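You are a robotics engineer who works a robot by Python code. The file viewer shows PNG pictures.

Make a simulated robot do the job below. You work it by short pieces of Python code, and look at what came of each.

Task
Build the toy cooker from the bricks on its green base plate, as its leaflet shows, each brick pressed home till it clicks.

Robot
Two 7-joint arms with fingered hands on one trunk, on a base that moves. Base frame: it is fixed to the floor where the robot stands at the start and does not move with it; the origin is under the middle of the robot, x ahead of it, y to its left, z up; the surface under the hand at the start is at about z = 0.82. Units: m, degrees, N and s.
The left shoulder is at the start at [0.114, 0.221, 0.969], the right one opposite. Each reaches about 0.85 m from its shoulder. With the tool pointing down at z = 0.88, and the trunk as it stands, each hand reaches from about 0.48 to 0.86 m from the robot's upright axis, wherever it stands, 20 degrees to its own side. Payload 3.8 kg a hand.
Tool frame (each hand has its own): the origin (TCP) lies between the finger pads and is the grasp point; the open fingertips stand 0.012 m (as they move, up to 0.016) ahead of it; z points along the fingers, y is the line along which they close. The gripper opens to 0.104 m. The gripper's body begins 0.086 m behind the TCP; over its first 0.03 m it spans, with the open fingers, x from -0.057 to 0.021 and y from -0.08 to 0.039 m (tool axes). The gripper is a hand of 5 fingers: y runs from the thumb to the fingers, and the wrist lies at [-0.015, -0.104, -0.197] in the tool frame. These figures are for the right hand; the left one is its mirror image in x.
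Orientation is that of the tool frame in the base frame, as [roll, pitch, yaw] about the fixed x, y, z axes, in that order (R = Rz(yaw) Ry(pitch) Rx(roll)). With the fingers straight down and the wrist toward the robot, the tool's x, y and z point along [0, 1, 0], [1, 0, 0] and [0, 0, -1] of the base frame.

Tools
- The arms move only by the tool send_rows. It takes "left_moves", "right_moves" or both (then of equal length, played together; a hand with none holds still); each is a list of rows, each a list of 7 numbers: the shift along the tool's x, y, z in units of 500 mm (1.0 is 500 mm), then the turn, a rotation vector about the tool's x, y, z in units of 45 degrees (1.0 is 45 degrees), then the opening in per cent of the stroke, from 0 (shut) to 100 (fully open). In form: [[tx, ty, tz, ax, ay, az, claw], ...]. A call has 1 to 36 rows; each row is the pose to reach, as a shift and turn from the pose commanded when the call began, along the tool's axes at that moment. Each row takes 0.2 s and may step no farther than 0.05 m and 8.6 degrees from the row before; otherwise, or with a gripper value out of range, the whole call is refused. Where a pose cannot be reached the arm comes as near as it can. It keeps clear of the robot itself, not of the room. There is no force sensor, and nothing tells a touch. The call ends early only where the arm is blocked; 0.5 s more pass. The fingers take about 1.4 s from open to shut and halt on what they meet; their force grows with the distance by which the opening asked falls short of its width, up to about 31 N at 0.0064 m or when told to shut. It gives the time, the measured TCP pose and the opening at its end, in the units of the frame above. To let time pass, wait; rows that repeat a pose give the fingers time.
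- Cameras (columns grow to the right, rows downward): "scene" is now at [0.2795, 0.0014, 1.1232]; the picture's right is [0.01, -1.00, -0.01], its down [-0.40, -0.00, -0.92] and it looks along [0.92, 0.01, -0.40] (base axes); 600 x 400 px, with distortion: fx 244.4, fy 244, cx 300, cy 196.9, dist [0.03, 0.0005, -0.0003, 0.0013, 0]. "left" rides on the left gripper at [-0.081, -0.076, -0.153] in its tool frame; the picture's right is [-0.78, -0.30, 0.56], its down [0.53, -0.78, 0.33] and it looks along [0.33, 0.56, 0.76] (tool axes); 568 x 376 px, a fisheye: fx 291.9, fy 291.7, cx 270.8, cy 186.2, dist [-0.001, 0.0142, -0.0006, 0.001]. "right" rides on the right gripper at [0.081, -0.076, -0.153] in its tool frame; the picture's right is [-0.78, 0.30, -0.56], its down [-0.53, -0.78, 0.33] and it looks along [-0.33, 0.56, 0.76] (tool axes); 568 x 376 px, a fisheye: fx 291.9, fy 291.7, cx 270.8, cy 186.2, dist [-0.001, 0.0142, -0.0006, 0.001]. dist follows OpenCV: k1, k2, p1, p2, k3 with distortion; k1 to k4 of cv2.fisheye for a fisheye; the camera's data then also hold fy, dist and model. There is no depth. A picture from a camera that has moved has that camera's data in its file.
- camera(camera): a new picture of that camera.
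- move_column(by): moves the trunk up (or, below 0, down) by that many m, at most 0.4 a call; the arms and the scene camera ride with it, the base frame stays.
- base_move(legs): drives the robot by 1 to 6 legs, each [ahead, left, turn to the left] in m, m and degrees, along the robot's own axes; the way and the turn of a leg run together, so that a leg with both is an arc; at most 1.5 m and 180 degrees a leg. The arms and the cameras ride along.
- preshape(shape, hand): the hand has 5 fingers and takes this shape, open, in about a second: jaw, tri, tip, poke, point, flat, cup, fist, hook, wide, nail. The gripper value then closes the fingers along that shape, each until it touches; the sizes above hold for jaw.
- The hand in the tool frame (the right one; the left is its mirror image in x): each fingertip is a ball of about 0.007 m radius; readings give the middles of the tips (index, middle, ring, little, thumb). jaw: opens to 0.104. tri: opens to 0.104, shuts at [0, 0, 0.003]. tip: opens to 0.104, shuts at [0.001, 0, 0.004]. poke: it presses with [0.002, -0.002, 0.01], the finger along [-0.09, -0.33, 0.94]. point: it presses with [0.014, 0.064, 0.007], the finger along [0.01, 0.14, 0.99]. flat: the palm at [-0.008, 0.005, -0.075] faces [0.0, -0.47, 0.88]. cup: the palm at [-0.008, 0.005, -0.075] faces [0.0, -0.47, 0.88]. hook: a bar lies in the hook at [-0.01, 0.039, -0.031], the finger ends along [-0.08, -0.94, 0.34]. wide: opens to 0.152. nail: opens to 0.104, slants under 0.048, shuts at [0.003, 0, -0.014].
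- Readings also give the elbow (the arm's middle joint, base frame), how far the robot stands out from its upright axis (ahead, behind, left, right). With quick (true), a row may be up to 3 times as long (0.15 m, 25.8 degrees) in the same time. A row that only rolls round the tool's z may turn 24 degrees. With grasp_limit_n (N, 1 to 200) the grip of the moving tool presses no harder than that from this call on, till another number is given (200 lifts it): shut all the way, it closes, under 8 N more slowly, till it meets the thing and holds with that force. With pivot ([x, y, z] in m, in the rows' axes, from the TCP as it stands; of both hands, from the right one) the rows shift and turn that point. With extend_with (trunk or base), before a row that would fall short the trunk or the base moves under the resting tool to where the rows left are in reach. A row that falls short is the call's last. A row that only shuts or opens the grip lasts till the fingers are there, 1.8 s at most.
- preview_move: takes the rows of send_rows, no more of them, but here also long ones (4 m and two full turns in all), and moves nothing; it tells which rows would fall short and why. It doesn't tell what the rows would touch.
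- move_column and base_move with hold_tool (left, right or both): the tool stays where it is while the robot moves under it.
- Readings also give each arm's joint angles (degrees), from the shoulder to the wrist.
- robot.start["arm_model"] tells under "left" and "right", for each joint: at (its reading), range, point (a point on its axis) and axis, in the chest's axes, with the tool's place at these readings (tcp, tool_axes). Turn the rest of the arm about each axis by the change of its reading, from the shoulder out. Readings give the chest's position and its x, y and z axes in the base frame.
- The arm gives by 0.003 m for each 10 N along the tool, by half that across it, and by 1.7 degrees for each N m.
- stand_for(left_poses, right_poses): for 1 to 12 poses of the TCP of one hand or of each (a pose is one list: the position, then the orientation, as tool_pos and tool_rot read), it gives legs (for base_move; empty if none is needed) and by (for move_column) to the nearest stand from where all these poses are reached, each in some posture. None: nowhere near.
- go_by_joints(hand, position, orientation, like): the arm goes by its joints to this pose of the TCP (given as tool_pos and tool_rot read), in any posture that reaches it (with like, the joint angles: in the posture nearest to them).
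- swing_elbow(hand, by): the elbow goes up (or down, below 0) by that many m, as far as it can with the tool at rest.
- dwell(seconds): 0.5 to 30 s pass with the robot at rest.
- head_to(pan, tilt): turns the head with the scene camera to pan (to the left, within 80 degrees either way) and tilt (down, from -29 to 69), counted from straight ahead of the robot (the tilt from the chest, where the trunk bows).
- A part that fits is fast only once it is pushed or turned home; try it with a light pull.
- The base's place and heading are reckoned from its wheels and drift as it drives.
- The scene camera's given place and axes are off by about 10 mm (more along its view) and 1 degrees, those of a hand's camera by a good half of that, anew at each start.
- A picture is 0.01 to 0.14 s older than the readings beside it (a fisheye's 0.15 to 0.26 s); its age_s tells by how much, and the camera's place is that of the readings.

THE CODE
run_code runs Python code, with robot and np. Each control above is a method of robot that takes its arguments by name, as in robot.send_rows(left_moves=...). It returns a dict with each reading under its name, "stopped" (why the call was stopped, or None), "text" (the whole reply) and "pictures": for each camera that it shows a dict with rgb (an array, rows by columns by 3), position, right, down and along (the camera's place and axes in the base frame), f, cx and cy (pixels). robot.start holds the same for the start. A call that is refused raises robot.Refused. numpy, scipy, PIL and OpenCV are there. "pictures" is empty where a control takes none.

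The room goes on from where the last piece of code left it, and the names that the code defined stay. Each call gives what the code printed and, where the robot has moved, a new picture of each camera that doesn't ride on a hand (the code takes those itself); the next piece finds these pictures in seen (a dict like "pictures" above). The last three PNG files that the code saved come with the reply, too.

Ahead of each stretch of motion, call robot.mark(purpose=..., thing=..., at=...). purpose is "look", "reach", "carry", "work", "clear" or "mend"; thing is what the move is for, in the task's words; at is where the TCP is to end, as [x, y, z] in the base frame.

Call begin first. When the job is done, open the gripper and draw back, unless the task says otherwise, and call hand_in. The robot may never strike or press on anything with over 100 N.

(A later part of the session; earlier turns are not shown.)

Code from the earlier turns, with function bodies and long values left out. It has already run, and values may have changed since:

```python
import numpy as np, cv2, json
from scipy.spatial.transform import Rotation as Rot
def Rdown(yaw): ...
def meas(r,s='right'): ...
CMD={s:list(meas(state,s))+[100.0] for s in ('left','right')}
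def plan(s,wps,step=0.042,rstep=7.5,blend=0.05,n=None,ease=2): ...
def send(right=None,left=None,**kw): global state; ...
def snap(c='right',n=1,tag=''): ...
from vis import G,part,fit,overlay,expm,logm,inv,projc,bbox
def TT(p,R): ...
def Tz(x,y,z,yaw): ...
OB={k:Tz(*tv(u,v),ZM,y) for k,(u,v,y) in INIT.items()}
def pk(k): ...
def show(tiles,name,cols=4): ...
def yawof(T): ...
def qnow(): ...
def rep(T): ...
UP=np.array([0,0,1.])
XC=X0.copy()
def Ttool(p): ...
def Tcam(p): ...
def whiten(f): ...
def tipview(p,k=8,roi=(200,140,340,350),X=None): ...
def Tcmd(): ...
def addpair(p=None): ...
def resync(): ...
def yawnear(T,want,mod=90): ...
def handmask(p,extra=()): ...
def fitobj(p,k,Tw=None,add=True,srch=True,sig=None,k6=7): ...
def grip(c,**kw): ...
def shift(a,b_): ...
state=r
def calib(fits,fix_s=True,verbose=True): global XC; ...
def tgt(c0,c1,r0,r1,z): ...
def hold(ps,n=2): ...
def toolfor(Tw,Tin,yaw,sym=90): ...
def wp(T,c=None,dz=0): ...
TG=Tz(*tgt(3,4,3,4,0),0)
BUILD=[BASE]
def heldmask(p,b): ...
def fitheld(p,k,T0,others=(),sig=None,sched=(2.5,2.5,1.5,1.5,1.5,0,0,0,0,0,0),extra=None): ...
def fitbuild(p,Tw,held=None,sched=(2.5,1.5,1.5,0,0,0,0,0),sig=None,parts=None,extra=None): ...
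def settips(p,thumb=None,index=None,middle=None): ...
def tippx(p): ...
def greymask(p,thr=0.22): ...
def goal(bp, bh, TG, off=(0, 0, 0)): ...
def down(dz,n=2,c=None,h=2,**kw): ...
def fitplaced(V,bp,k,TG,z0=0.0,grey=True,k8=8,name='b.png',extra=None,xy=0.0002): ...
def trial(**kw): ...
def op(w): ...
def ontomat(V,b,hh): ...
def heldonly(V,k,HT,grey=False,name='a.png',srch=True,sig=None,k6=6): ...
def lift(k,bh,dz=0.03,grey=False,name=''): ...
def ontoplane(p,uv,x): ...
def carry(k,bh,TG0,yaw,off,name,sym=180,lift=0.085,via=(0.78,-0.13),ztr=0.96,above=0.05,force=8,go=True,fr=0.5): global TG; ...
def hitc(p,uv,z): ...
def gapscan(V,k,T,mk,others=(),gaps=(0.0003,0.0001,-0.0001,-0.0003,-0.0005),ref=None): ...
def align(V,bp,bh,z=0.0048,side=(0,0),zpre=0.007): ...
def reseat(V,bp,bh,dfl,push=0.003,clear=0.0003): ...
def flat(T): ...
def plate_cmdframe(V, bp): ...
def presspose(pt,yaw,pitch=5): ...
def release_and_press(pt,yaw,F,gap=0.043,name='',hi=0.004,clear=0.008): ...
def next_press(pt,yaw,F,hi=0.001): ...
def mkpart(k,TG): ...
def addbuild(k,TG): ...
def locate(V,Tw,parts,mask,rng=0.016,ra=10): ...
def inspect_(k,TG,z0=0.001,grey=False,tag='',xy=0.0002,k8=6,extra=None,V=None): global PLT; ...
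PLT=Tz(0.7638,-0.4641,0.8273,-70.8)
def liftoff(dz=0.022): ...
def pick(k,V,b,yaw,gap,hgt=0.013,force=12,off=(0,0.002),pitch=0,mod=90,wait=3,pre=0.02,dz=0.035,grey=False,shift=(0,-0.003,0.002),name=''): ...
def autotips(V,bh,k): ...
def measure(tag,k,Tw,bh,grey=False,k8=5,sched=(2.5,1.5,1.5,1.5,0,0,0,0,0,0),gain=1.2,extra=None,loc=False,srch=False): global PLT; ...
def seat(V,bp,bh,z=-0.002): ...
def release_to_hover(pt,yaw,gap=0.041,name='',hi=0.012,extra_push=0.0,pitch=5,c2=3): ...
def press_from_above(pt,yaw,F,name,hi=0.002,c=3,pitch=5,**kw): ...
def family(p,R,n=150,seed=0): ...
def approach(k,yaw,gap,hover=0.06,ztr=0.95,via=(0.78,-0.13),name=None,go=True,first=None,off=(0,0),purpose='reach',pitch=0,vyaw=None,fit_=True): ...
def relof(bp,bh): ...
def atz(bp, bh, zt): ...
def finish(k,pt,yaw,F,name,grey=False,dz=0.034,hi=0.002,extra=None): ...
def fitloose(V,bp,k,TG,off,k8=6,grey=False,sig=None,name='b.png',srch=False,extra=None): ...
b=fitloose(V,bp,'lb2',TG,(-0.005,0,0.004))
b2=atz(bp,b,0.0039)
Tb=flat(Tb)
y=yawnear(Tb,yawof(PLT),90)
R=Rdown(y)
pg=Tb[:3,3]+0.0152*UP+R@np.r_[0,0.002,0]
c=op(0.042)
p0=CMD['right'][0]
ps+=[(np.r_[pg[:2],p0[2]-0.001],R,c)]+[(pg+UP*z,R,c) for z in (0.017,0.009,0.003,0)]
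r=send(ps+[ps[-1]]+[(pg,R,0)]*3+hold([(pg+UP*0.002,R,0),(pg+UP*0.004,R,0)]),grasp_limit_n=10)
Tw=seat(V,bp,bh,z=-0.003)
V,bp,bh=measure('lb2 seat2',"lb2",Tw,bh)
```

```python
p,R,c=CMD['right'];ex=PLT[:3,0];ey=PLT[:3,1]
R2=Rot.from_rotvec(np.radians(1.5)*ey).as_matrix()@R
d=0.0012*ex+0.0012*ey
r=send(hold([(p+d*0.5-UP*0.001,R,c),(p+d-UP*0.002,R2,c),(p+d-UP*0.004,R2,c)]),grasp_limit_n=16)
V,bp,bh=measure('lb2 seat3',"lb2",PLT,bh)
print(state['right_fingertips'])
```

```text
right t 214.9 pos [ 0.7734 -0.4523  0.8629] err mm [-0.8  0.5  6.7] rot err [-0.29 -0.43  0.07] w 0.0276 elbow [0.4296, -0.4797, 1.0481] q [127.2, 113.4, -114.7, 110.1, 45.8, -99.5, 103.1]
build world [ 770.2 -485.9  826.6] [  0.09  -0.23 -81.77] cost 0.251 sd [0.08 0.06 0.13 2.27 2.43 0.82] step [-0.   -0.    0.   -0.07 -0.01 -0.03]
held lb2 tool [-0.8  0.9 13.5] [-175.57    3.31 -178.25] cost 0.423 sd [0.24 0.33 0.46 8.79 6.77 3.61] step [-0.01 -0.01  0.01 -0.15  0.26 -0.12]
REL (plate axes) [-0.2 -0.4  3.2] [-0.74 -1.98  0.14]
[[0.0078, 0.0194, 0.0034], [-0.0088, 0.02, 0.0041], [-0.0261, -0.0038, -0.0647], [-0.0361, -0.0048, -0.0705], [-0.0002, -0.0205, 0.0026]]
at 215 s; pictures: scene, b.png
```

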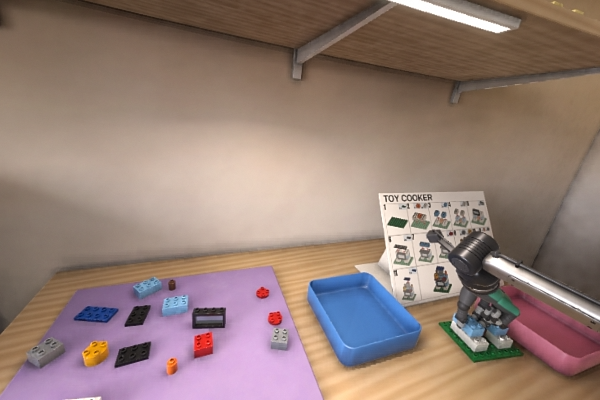

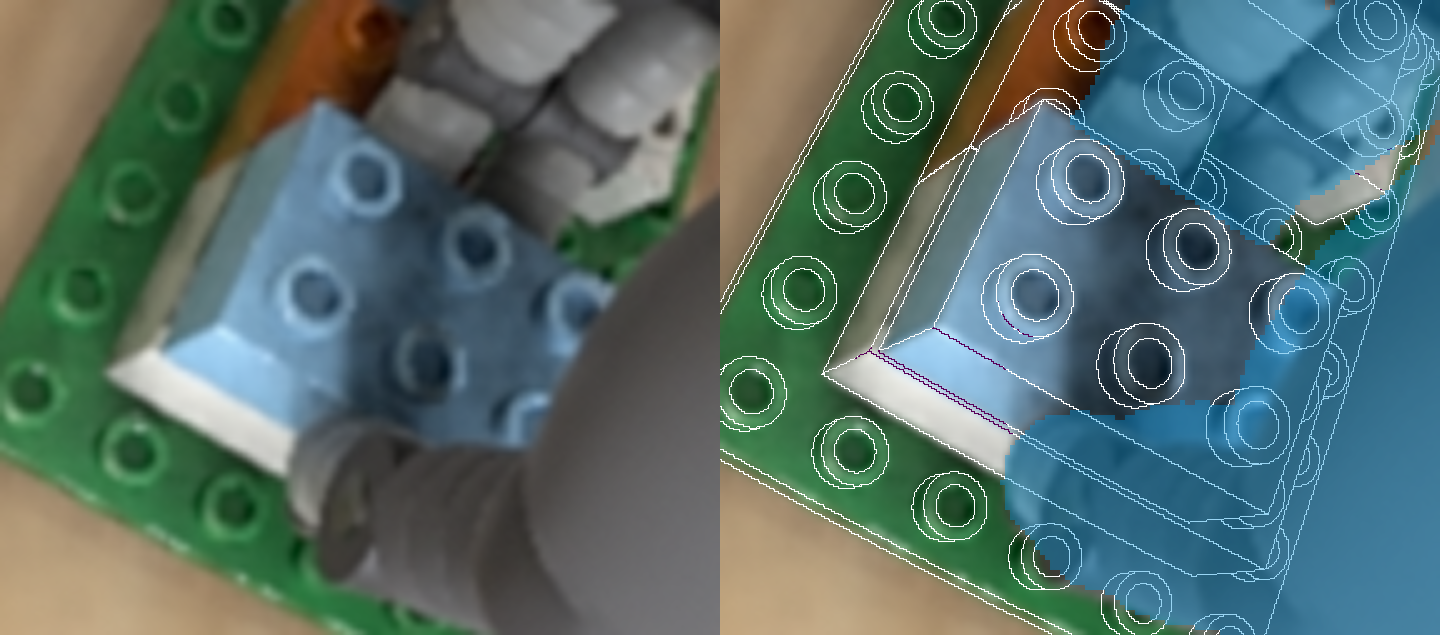

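```python
p2,R2,c=CMD['right']
pn=p+0.0012*ex+0.0008*ey+UP*0.005
r=send(hold([(p2+UP*0.004,R2,c),(p+UP*0.0045,R,c),(pn,R,c)]),grasp_limit_n=10)
V,bp,bh=measure('lb2 up',"lb2",PLT,bh)
print(state['right_fingertips'])
```

```text
right t 216.1 pos [ 0.7734 -0.4523  0.8662] err mm [-0.4  0.5  1. ] rot err [ 0.03  0.08 -0.08] w 0.0275 elbow [0.4272, -0.4779, 1.0519] q [126.7, 113.2, -114.3, 110.9, 45.0, -100.5, 103.6]
build world [ 769.8 -485.5  827.7] [ -0.01  -0.18 -81.82] cost 0.238 sd [0.09 0.07 0.14 2.26 2.44 0.81] step [ 0.   -0.   -0.    0.05 -0.05  0.  ]
held lb2 tool [-0.2  1.2 14.9] [-177.32    2.76 -178.55] cost 0.405 sd [0.25 0.34 0.5  8.71 7.38 3.93] step [ 0.    0.01 -0.01  0.11 -0.02  0.05]
REL (plate axes) [0.5 0.1 3.3] [-0.43 -1.46  0.38]
[[0.0098, 0.0211, 0.0039], [-0.0096, 0.021, 0.0033], [-0.0261, -0.0038, -0.0647], [-0.0361, -0.0048, -0.0705], [0.0007, -0.0209, 0.0031]]
at 216 s; pictures: scene, b.png
```

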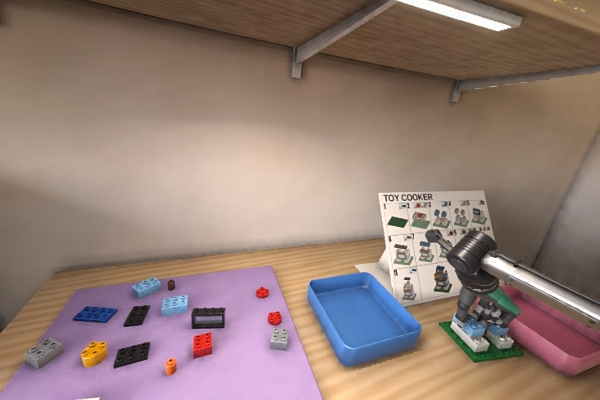

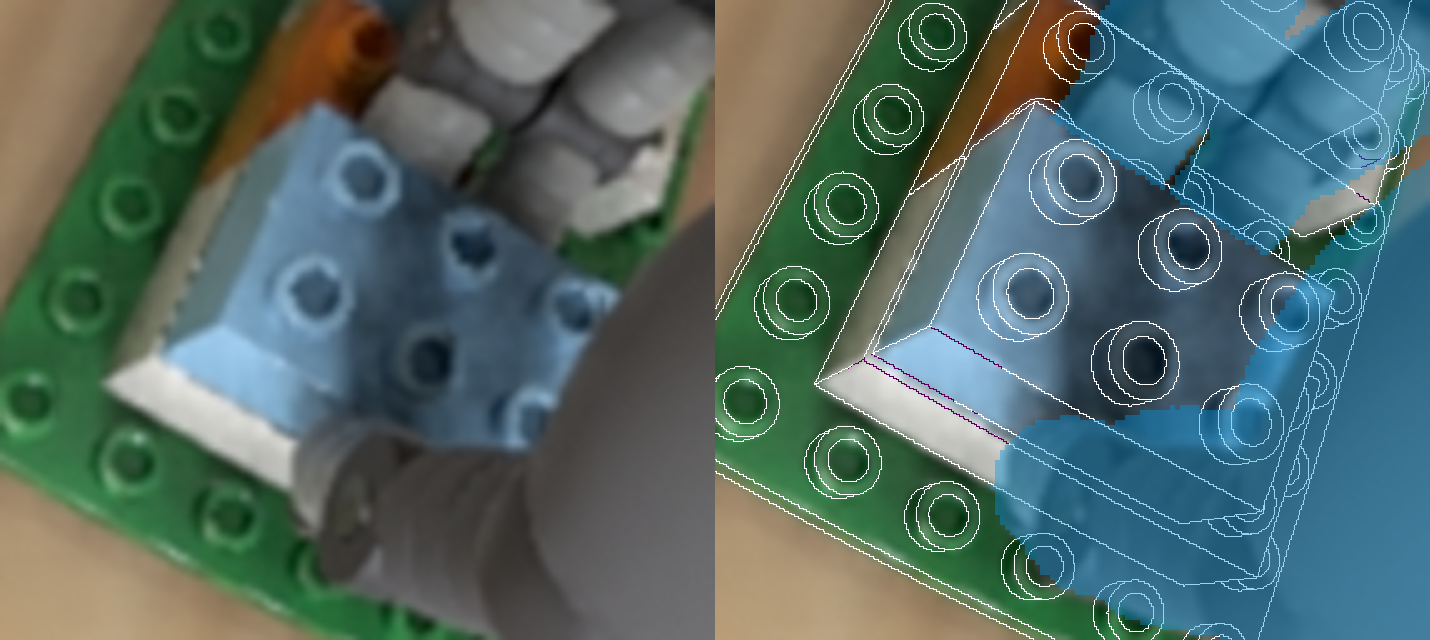

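```python
Tg=goal(bp,bh,TG,(0.0007,0.0,0.0033));Tw=Tcam(V)@bp['T'];c=CMD['right'][2]
print(np.round((Tg[:3,3]-CMD['right'][0])*1000,2))
r=send(hold([wp(Tg,c,dz) for dz in (0.0003,-0.001,-0.003,-0.0055)]))
V,bp,bh=measure('lb2 seat4',"lb2",Tw,bh)
print(state['right_fingertips'])
```

```text
[-0.07 -0.61  0.07]
right t 217.4 pos [ 0.775  -0.4524  0.8629] err mm [1.3 1.  3.1] rot err [-0.18 -0.19 -0.35] w 0.0279 elbow [0.4249, -0.4793, 1.0532] q [126.8, 113.5, -114.3, 110.2, 46.1, -99.6, 103.7]
build world [ 771.6 -485.   827.8] [ -0.05  -0.19 -81.8 ] cost 0.264 sd [0.08 0.06 0.14 2.24 2.43 0.78] step [ 0.   -0.   -0.    0.03 -0.13  0.04]
held lb2 tool [-0.4  1.  13.7] [-177.88    3.54 -178.12] cost 0.463 sd [0.25 0.34 0.47 8.68 7.52 3.93] step [-0.01 -0.02  0.02 -0.18  0.19  0.1 ]
REL (plate axes) [ 0.9 -0.4  2.5] [-0.61  0.56 -0.47]
[[0.0098, 0.0211, 0.0039], [-0.0096, 0.021, 0.0033], [-0.0261, -0.0038, -0.0647], [-0.0361, -0.0048, -0.0705], [0.0001, -0.0208, 0.0018]]
at 217 s; pictures: scene, b.png
```

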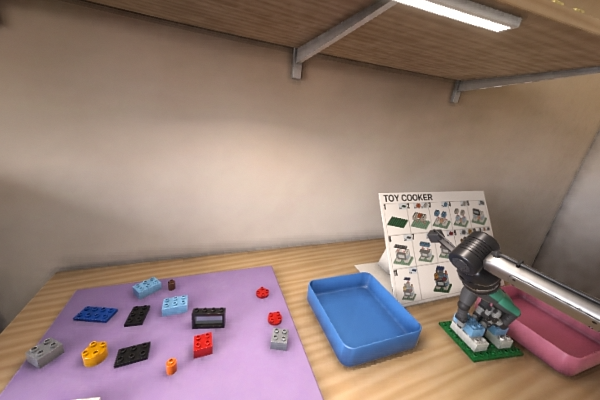

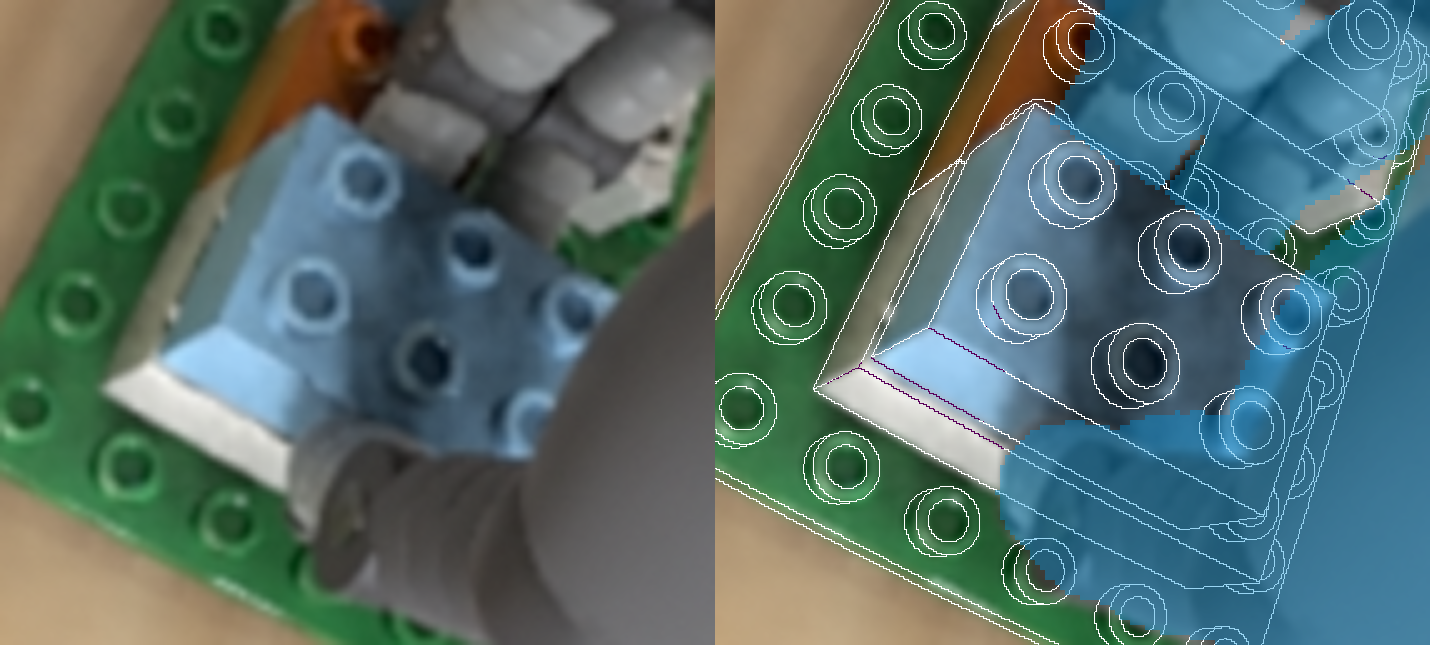

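```python
def release_to_hover(pt,yaw,gap=0.041,name='',hi=0.012,extra_push=0.0,pitch=5,c2=3,pre=0.0):
    p,R,c=CMD['right'];dfl=max(meas(state)[0][2]-p[2]-0.0003,0)
    pc,Rr_=presspose(pt,yaw,pitch);p1=p+UP*(dfl-pre);c1=op(gap);zt=pc[2]+hi+0.003
    robot.mark(purpose='work',thing='press '+name+' home from above',at=[float(x) for x in pc])
    rows=[(p-UP*extra_push*f,R,c) for f in (0.5,1,1)] if extra_push else []
    rows+=[((p+p1)/2,R,c),(p1,R,c),(p1,R,c),(p1,R,c1),(p1+UP*0.001,R,c1)]
    keep=CMD['right'];CMD['right']=[p1+UP*0.001,R,c1]
    rows+=plan('right',[(np.r_[p1[:2],zt],R,c1)],step=0.014,ease=1)
    CMD['right']=[np.r_[p1[:2],zt],R,c1];rows+=plan('right',[(pc+hi*UP,Rr_,c2)],step=0.012,rstep=5,ease=0);CMD['right']=keep
    return send(hold(rows))
pt=tgt(1,2,2,4,6)+np.array([0.0012,0,0])
release_to_hover(pt,-90,name='the second light-blue 2x3 brick',extra_push=0.0015,gap=0.04)
V,bp,b=inspect_('lb2',TG,0.002,xy=0.0006)
```

```text
right t 221.9 pos [ 0.7757 -0.4525  0.8891] err mm [ 0.5  0.8 -0.8] rot err [ 0.23 -0.17  0.2 ] w 0.0092 elbow [0.4452, -0.4775, 1.0662] q [124.1, 109.2, -111.3, 111.1, 43.1, -106.8, 105.1]
build world [ 772.5 -485.9  828.3] [  0.29   0.15 -82.2 ] cost 0.241 sd [0.08 0.08 0.13 2.33 2.48 0.97] step [ 0.   -0.   -0.01 -0.08  0.02  0.01]
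PLACED lb2 [0.3 1.  1.7] [-1.34 -0.33 -0.1 ] cost 0.448 sd [0.22 0.27 0.48 7.02 6.85 3.33]
corner gaps mm [([-48.0, 32.0], 2.0), ([-16.0, 32.0], 1.2), ([-48.0, -16.0], 2.2), ([-16.0, -16.0], 1.5)]
at 222 s; pictures: scene, b.png
```

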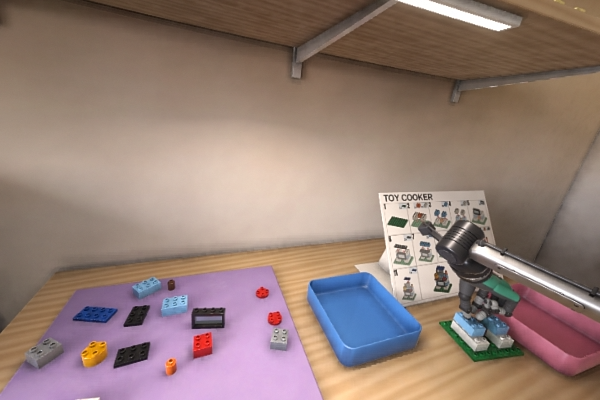

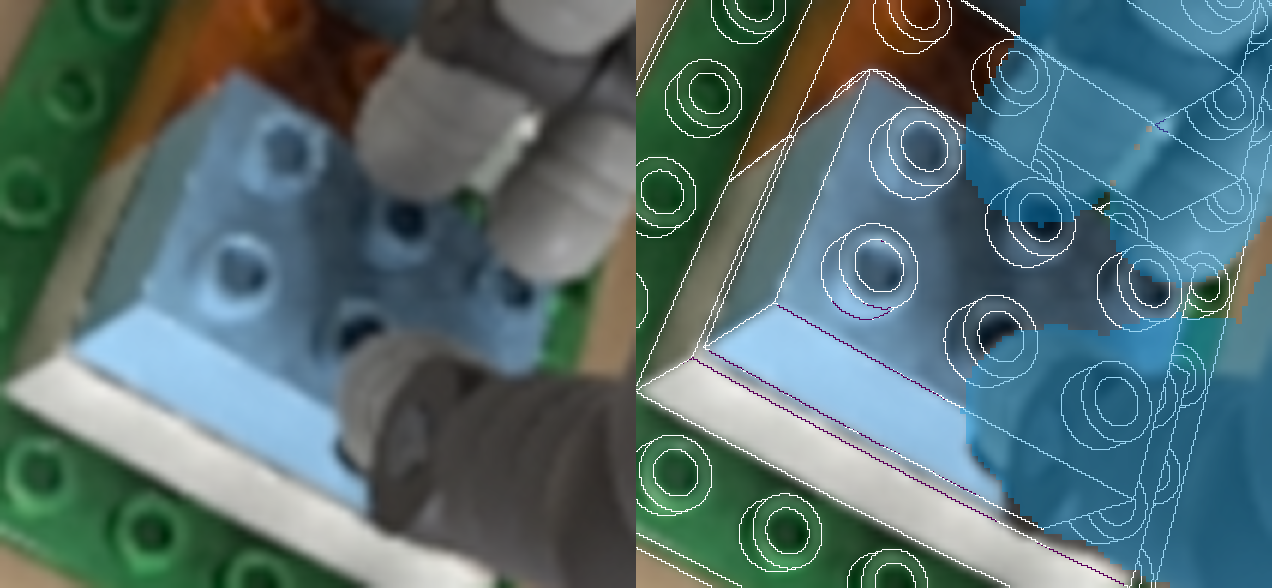

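```python
r=press_from_above(pt,-90,52,'the second light-blue 2x3 brick',hi=0.002,grasp_limit_n=200)
p=meas(r)[0];pc=presspose(pt,-90)[0];print(np.round((p-pc)*1000,1),r['right_fingertips'])
V=snap(n=2,tag='pressing');Tw=locate(V,PLT,BUILD+[mkpart('lb2',TG)],heldmask(V,None))
bp,o1,mk1=fitbuild(V,Tw,None,parts=BUILD+[mkpart('lb2',TG)])
show(list(overlay(V,[bp],o1['roi'],4,mk1,1.2)),'b.png')
```

```text
right t 223.9 pos [ 0.7775 -0.4498  0.8797] err mm [ 1.3  4.5 16.9] rot err [-0.26 -1.05  0.2 ] w 0.0031 elbow [0.4499, -0.476, 1.0646] q [125.3, 108.6, -115.0, 110.3, 42.2, -105.1, 107.3]
[1.3 4.5 1.3] [[0.0087, 0.0079, 0.003], [-0.0089, 0.0094, 0.0041], [-0.025, -0.0066, -0.0562], [-0.037, -0.0081, -0.0624], [-0.0008, -0.0039, 0.0019]]
build world [ 771.4 -486.1  827.6] [ -0.07   0.51 -82.37] cost 0.264 sd [0.06 0.06 0.12 1.3  1.14 0.7 ] step [ 0.   -0.    0.   -0.02 -0.05  0.01]
at 224 s; pictures: scene, b.png
```

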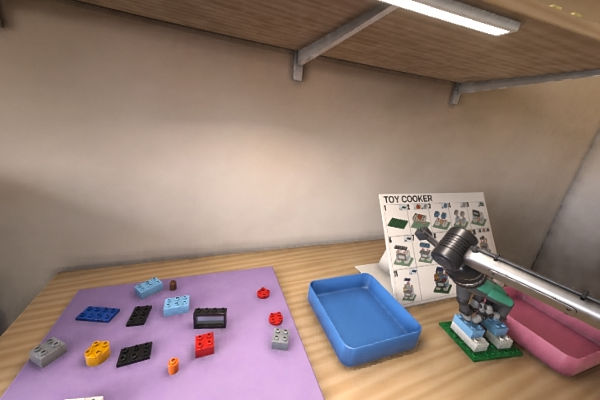

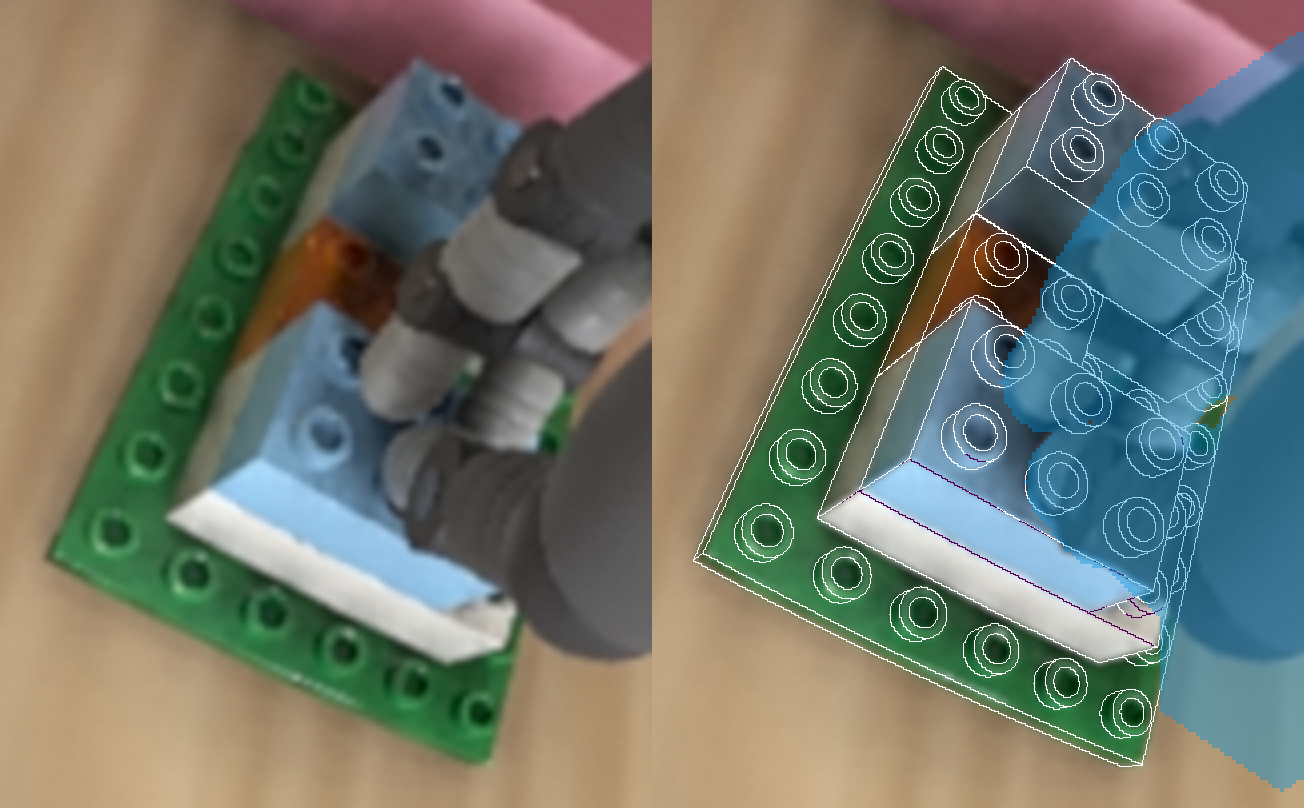

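```python
PLT=flat(Tcam(V)@bp['T']);addbuild('lb2',TG)
def liftoff(dz=0.022,drag=None,keep=0.0):
    p,R,c=CMD['right'];pm=meas(state)[0];p1=pm+(p-pm)*keep
    rows=[((p+p1)/2,R,c),(p1,R,c)]
    if drag is not None:
        T1=TT(p1,R);T2=drag@T1;rows+=[(p1,R,c)];k_=CMD['right'];CMD['right']=[p1,R,c]
        rows+=hold(plan('right',[wp(T2,c)],step=0.007,rstep=2,ease=1),1);CMD['right']=k_;pm=T2[:3,3]+(pm-p1);R=T2[:3,:3]
    rows+=[(pm+UP*z,R,c) for z in (0.003,0.009,dz-0.005,dz)]
    return send(hold(rows))
Pn=Tz(0.761,-0.464,PLT[2,3],-76.5);D=Pn@inv(PLT)
robot.mark(purpose='mend',thing='slide the base plate back to where it lay',at=[float(x) for x in (D@np.r_[meas(state)[0],1])[:3]])
liftoff(0.034,drag=D,keep=0.15)
BUILD.pop();PLT=Pn
V,bp,b=inspect_('lb2',TG);addbuild('lb2',TG)
```

```text
right t 227.1 pos [ 0.764  -0.4279  0.9126] err mm [ 0.6 -0.6 -1.1] rot err [ 0.17 -0.27 -0.17] w 0.0036 elbow [0.438, -0.4799, 1.0602] q [126.3, 110.9, -109.6, 117.9, 42.8, -110.1, 101.7]
build world [ 762.7 -470.7  827.1] [  0.09   0.26 -80.17] cost 0.258 sd [0.1  0.09 0.15 2.77 2.81 1.28] step [ 0.   -0.01 -0.02 -0.1   0.15 -0.02]
PLACED lb2 [-0.   0.2 -0.3] [ 0.14  0.18 -0.02] cost 0.399 sd [0.14 0.17 0.32 6.69 5.68 2.94]
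corner gaps mm [([-48.0, 32.0], -0.3), ([-16.0, 32.0], -0.2), ([-48.0, -16.0], -0.4), ([-16.0, -16.0], -0.4)]
at 227 s; pictures: scene, b.png
```

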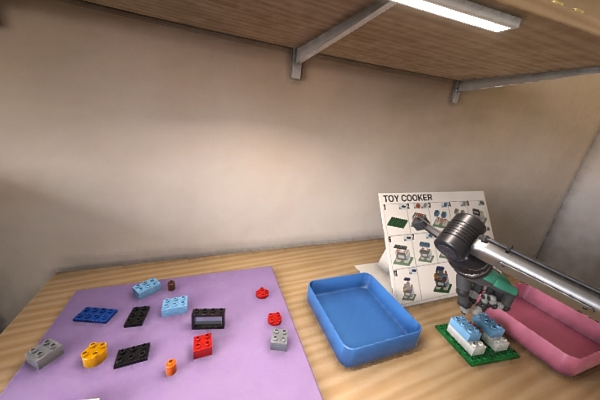

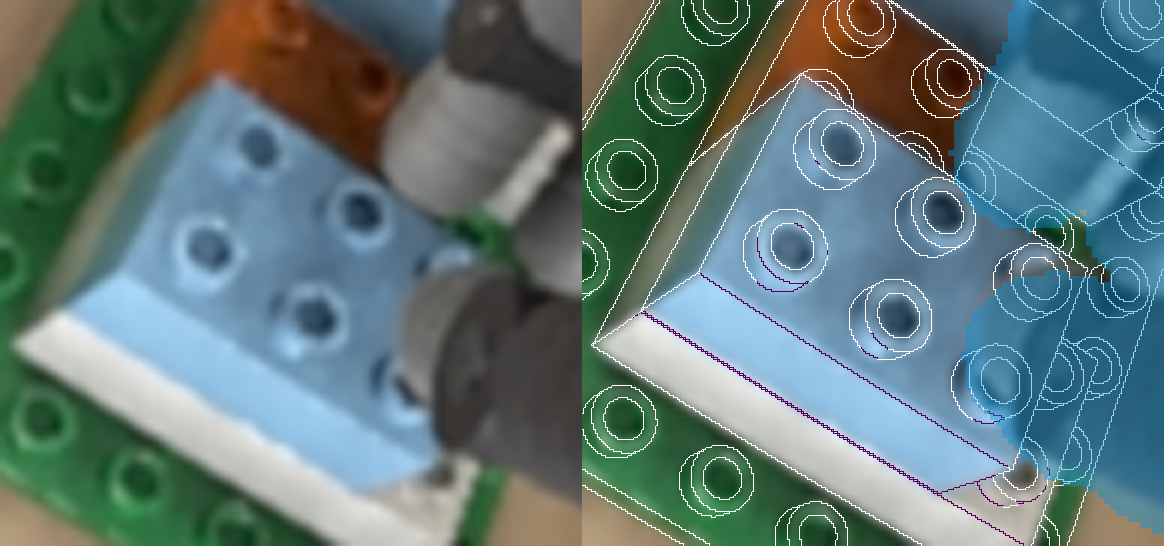

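```python
res=approach('w3a',yawnear(OB['w3a'],2,90),0.05,name='white 2x3 brick',off=(0,0.002),hover=0.055,via=(0.76,-0.15),ztr=0.955,vyaw=-20,go=False)
```

```text
23 bad 0 minelbow 1.061 margin 1 end elbow [ 0.626 -0.07   1.156] q [ 113    7 -104   96   67  -92  116]
every row is in reach
at 227 s; pictures: scene
```

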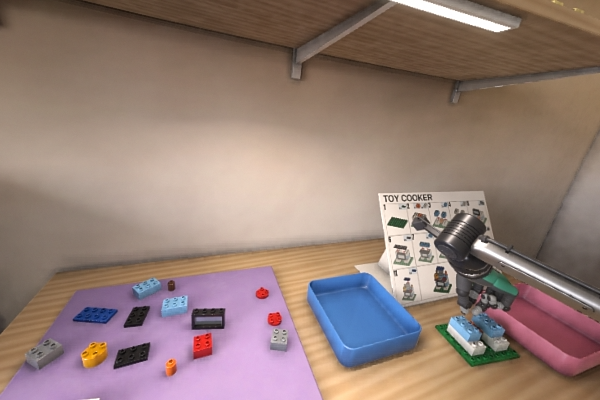

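```python
V,b=approach('w3a',yawnear(OB['w3a'],2,90),0.05,name='white 2x3 brick',off=(0,0.002),hover=0.055,via=(0.76,-0.15),ztr=0.955,vyaw=-20)
```

```text
23 bad 0 minelbow 1.061 margin 1 end elbow [ 0.626 -0.07   1.156] q [ 113    7 -104   96   67  -92  116]
every row is in reach
right t 232.0 pos [0.625  0.2535 0.8852] err mm [-0.3  0.5 -1.4] rot err [-0.1  -0.   -0.09] w 0.0487 elbow [0.6255, -0.0684, 1.155] q [113.1, 6.9, -103.9, 96.5, 66.7, -92.1, 115.6]
w3a world [621.6 253.2 833.7] [-0.17  0.2  92.14] tool [-0.1 -2.2 52. ] [179.69  -0.1    0.06] cost 0.442 step 0.02
at 232 s; pictures: scene, a.png
```

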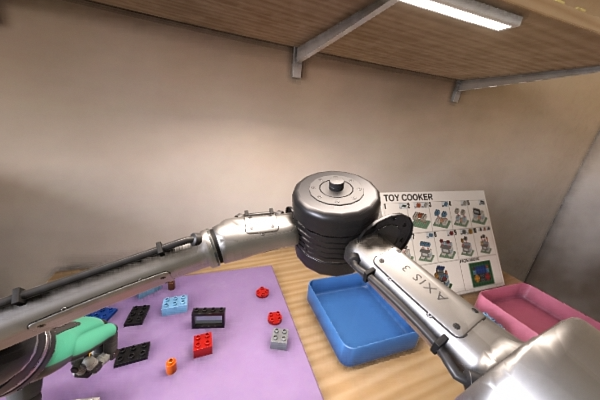

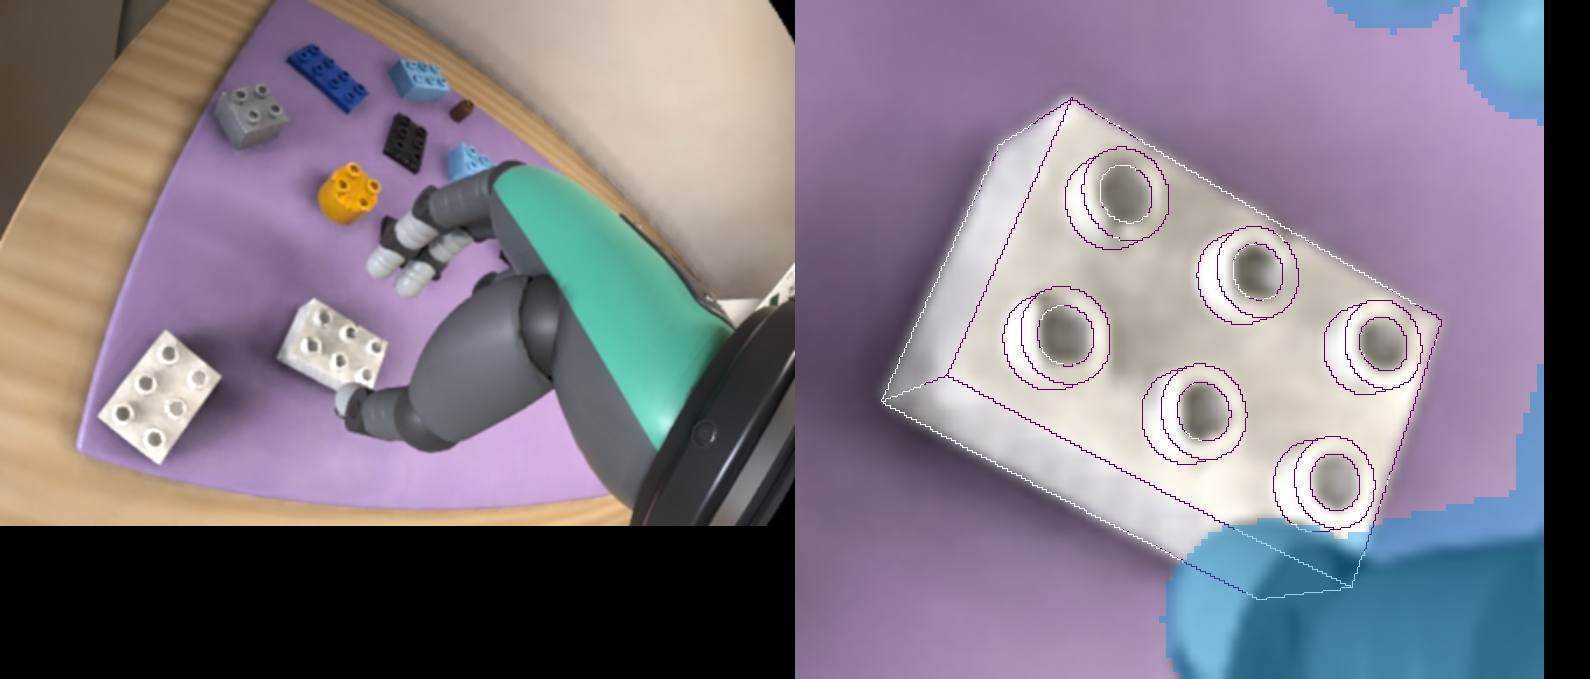

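```python
Vl,bh=pick('w3a',V,b,2,0.044,hgt=0.0135,force=12,off=(0,0.002),grey=False,mod=90,name='white 2x3 brick')
TG0=Tz(*tgt(5,6,2,4,6),90)
carry('w3a',bh,TG0,yawof(PLT),off=(0,0,0.012),name='x',sym=180,fr=0.3,via=(0.76,-0.16),lift=0.055,ztr=0.965,above=0.04,force=8,go=False)
```

```text
grasp at [0.6262 0.2518 0.8451] 2.2
right t 235.1 pos [0.626  0.2522 0.8448] err mm [-0.2  0.4 -0.3] rot err [-0.1  -0.   -0.03] w 0.0267 elbow [0.6274, -0.0639, 1.1329] q [109.0, 6.3, -106.8, 95.7, 62.8, -89.7, 117.6]
[[0.0086, 0.0192, 0.0047], [-0.0094, 0.0186, 0.0046], [-0.0004, -0.0224, 0.0032]]
right t 236.7 pos [0.6265 0.2517 0.8809] err mm [ 0.3 -0.1  0.8] rot err [-0.1  -0.   -0.03] w 0.0267 elbow [0.6267, -0.0689, 1.148] q [111.7, 7.1, -104.2, 96.3, 65.5, -91.8, 115.7]
[[0.0086, 0.0192, 0.0047], [-0.0094, 0.0186, 0.0046], [-0.0004, -0.0224, 0.0032]]
held w3a tool [ 0.4 -1.7 11.8] [179.97  -0.82   0.57] cost 0.489 sd [0.11 0.16 0.25 4.74 3.83 2.86] step [-0.01 -0.02 -0.03 -0.37  0.24  0.14]
25 bad 0 minelbow 1.052 margin 6 end elbow [ 0.422 -0.482  1.052] q [ 127  115 -109  105   44 -100   93]
every row is in reach
at 237 s; pictures: scene, a.png
```

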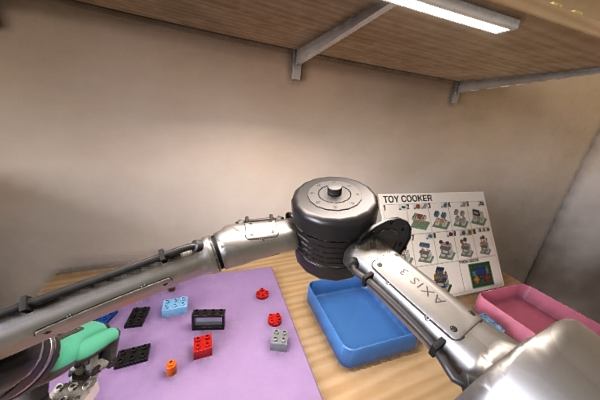

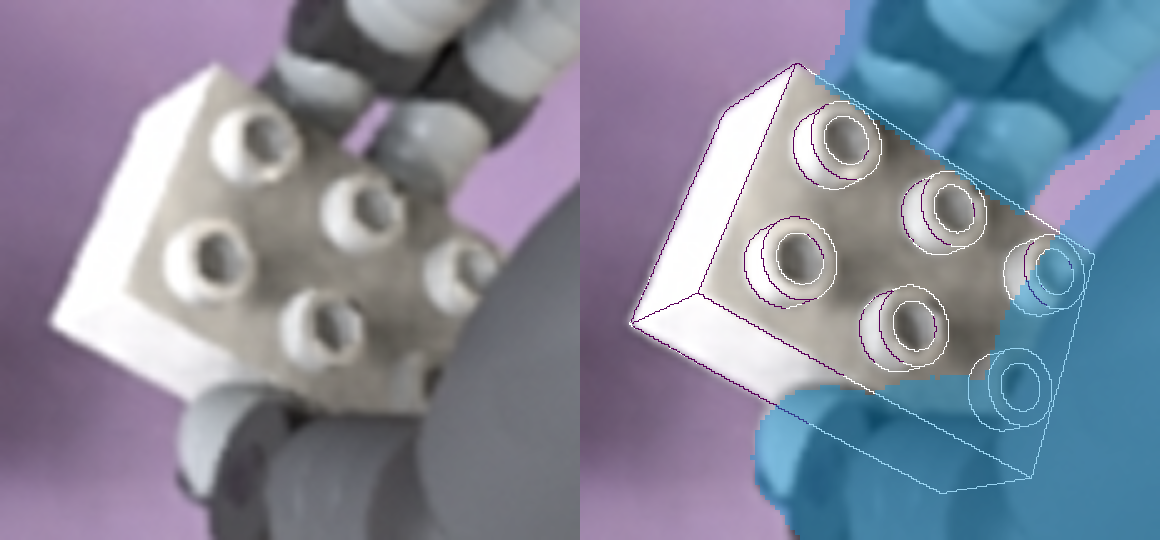

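```python
carry('w3a',bh,TG0,yawof(PLT),off=(0,0,0.012),name='white 2x3 brick',sym=180,fr=0.3,via=(0.76,-0.16),lift=0.055,ztr=0.965,above=0.04,force=8)
V,bp,bh=measure('w3a over',"w3a",PLT,bh,grey=False,loc=True)
```

```text
25 bad 0 minelbow 1.052 margin 6 end elbow [ 0.422 -0.482  1.052] q [ 127  115 -109  105   44 -100   93]
every row is in reach
right t 242.0 pos [ 0.7768 -0.502   0.8894] err mm [0.9 0.7 0.1] rot err [-0.21 -0.12 -0.  ] w 0.0267 elbow [0.4184, -0.4808, 1.0529] q [125.6, 114.6, -108.1, 105.1, 44.1, -99.8, 93.5]
build world [ 764.5 -470.2  827.6] [ -0.11  -0.06 -80.06] cost 0.356 sd [0.05 0.05 0.1  0.8  1.12 0.67] step [-0.   -0.   -0.   -0.01  0.06 -0.01]
held w3a tool [ 0.8 -1.4 11.6] [179.89  -0.33  -0.19] cost 0.507 sd [0.18 0.23 0.36 6.73 6.16 3.94] step [-0.02 -0.   -0.05  0.72 -0.14 -0.31]
REL (plate axes) [-0.7 -1.6 10.3] [ 0.74 -0.11  0.53]
at 242 s; pictures: scene, b.png
```

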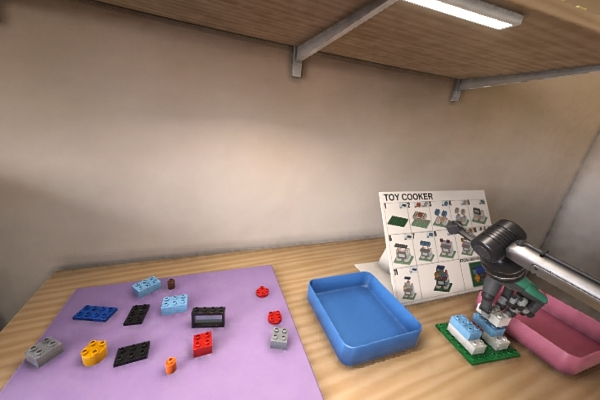

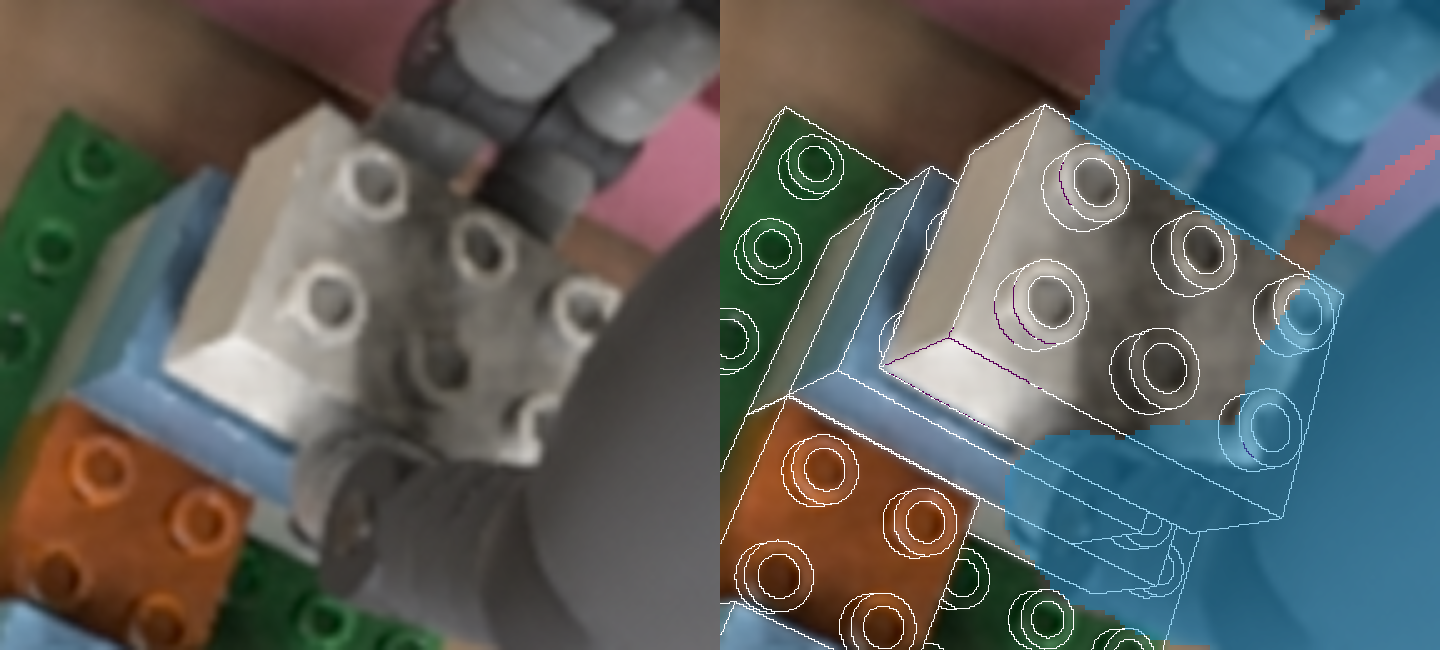

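```python
BIAS=np.array([0.0005,-0.0002,0])
def goal(bp,bh,TG,off=(0,0,0)):
    return Tcmd()@XC@bp['T']@TT(np.array(off)+BIAS,np.eye(3))@TG@inv(bh['T'])@inv(XC)
Tw=align(V,bp,bh,z=0.0047,zpre=0.007)
V,bp,bh=measure('w3a al',"w3a",Tw,bh)
```

```text
right t 243.1 pos [ 0.7779 -0.502   0.8847] err mm [0.3 1.6 1. ] rot err [ 0.01 -0.22 -0.07] w 0.0263 elbow [0.424, -0.4814, 1.0496] q [125.4, 113.6, -108.8, 103.7, 44.6, -99.7, 93.9]
build world [ 764.2 -471.   828.1] [ -0.25  -0.07 -80.04] cost 0.363 sd [0.04 0.05 0.09 0.75 1.1  0.65] step [-0.   -0.   -0.   -0.01  0.02 -0.01]
held w3a tool [ 0.8 -1.3 11.7] [179.92  -0.26  -0.2 ] cost 0.483 sd [0.15 0.22 0.35 6.94 5.52 3.83] step [-0.01  0.01 -0.01  0.17  0.1  -0.21]
REL (plate axes) [0.4 0.3 5.9] [0.07 0.12 0.06]
at 243 s; pictures: scene, b.png
```

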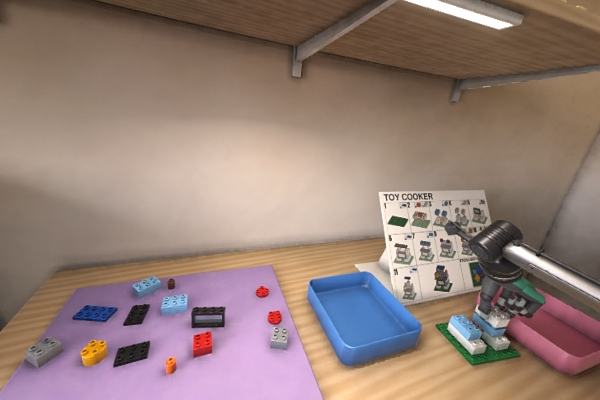

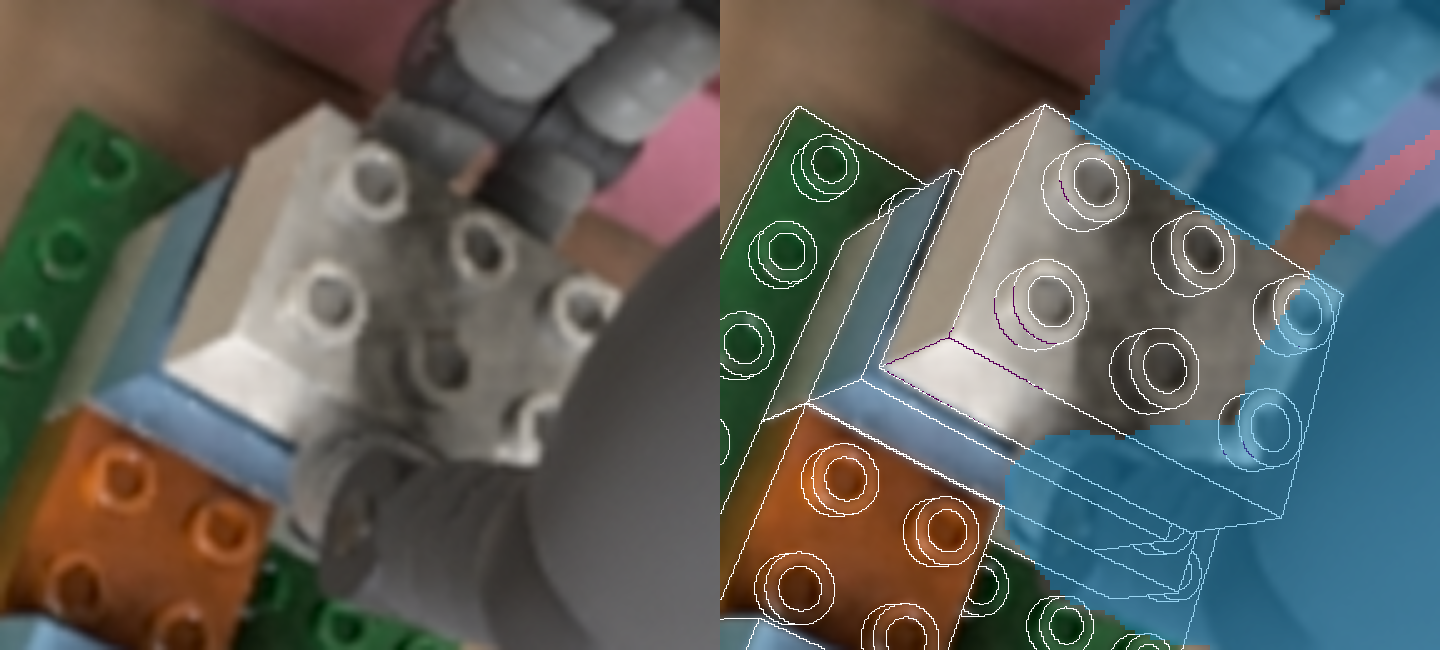

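```python
BIAS=np.array([0.0003,0.0,0])
robot.mark(purpose='work',thing='press the white 2x3 brick onto its studs',at=[float(x) for x in goal(bp,bh,TG)[:3,3]])
Tw=seat(V,bp,bh,z=-0.002)
V,bp,bh=measure('w3a seat',"w3a",Tw,bh)
```

```text
right t 244.6 pos [ 0.7781 -0.5031  0.8791] err mm [0.8 0.4 3.3] rot err [ 0.08 -0.48  0.09] w 0.0252 elbow [0.424, -0.4814, 1.0496] q [125.0, 113.6, -109.3, 103.6, 44.6, -98.8, 94.4]
build world [ 764.6 -470.1  827.4] [ -0.19  -0.02 -80.51] cost 0.376 sd [0.04 0.05 0.09 0.73 1.1  0.64] step [-0.    0.   -0.    0.    0.02  0.  ]
held w3a tool [ 1.2 -1.1 11.3] [179.69  -0.36   0.59] cost 0.487 sd [0.18 0.23 0.33 6.36 5.64 3.27] step [ 0.02 -0.02  0.01 -0.66 -0.55  0.39]
REL (plate axes) [ 0.8 -0.2  2.3] [ 0.17 -0.13 -0.21]
at 245 s; pictures: scene, b.png
```

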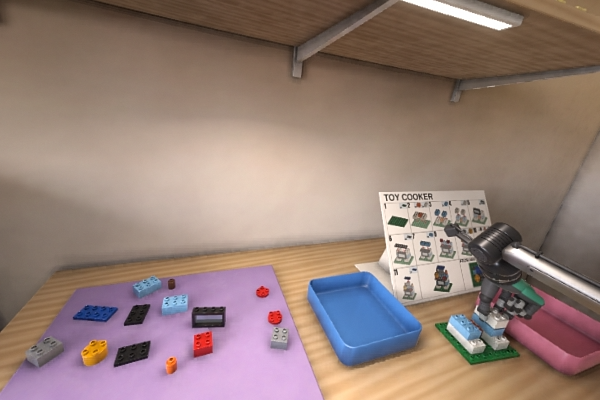

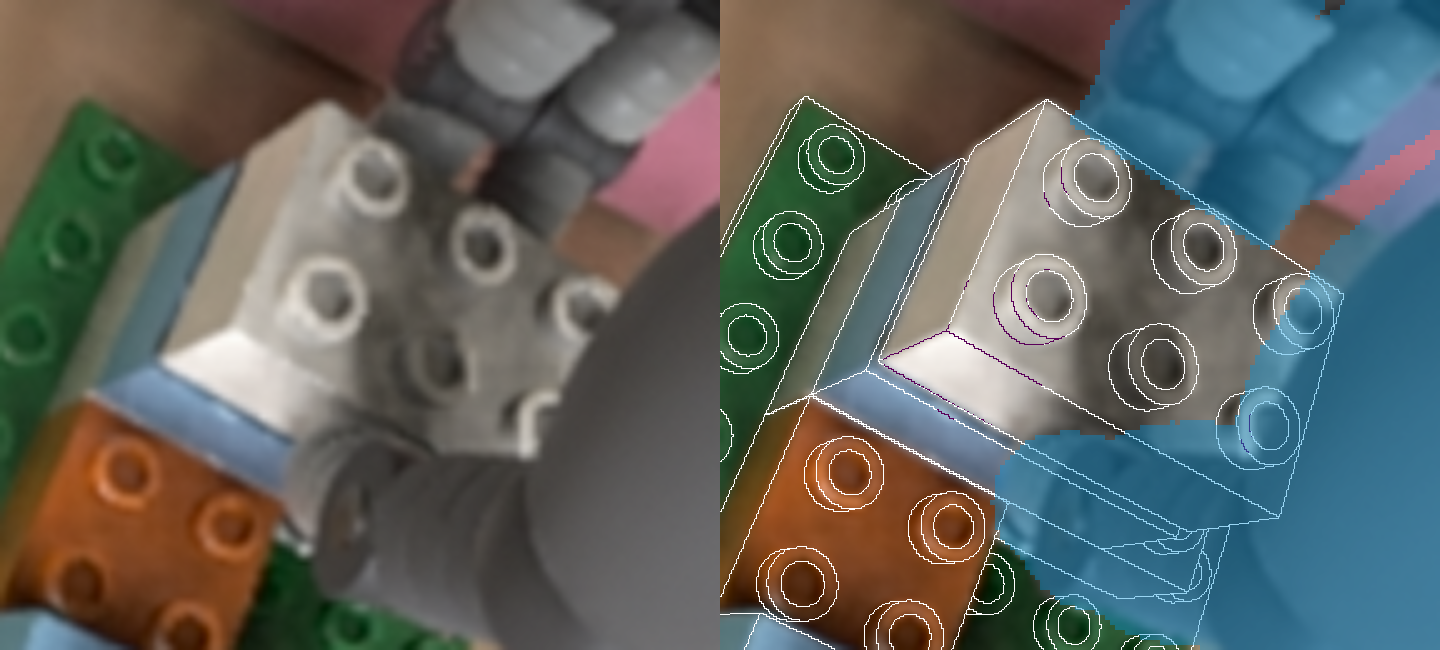

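```python
BIAS=np.array([0.0007,-0.0002,0])
pt=tgt(5,6,2,4,9)+np.array([0.0015,0,0])
release_to_hover(pt,-90,name='the white 2x3 brick',extra_push=0.002,gap=0.04)
V,bp,b=inspect_('w3a',TG,0.002,xy=0.0006)
```

```text
right t 249.1 pos [ 0.7788 -0.5027  0.9078] err mm [ 0.8 -0.9 -0.9] rot err [ 0.13 -0.18  0.41] w 0.0066 elbow [0.4288, -0.4832, 1.0601] q [122.9, 112.5, -105.4, 106.4, 41.4, -103.0, 94.7]
build world [ 765.5 -470.2  829. ] [ -0.06   0.07 -80.53] cost 0.396 sd [0.05 0.06 0.13 0.94 1.13 0.67] step [-0.    0.    0.   -0.02  0.05  0.03]
PLACED w3a [-0.3 -0.4  2.9] [ 0.47  0.44 -0.12] cost 0.697 sd [0.21 0.25 0.49 7.37 7.   3.32]
corner gaps mm [([48.0, -16.0], 2.9), ([16.0, -16.0], 3.2), ([48.0, 32.0], 2.5), ([16.0, 32.0], 2.8)]
at 249 s; pictures: scene, b.png
```

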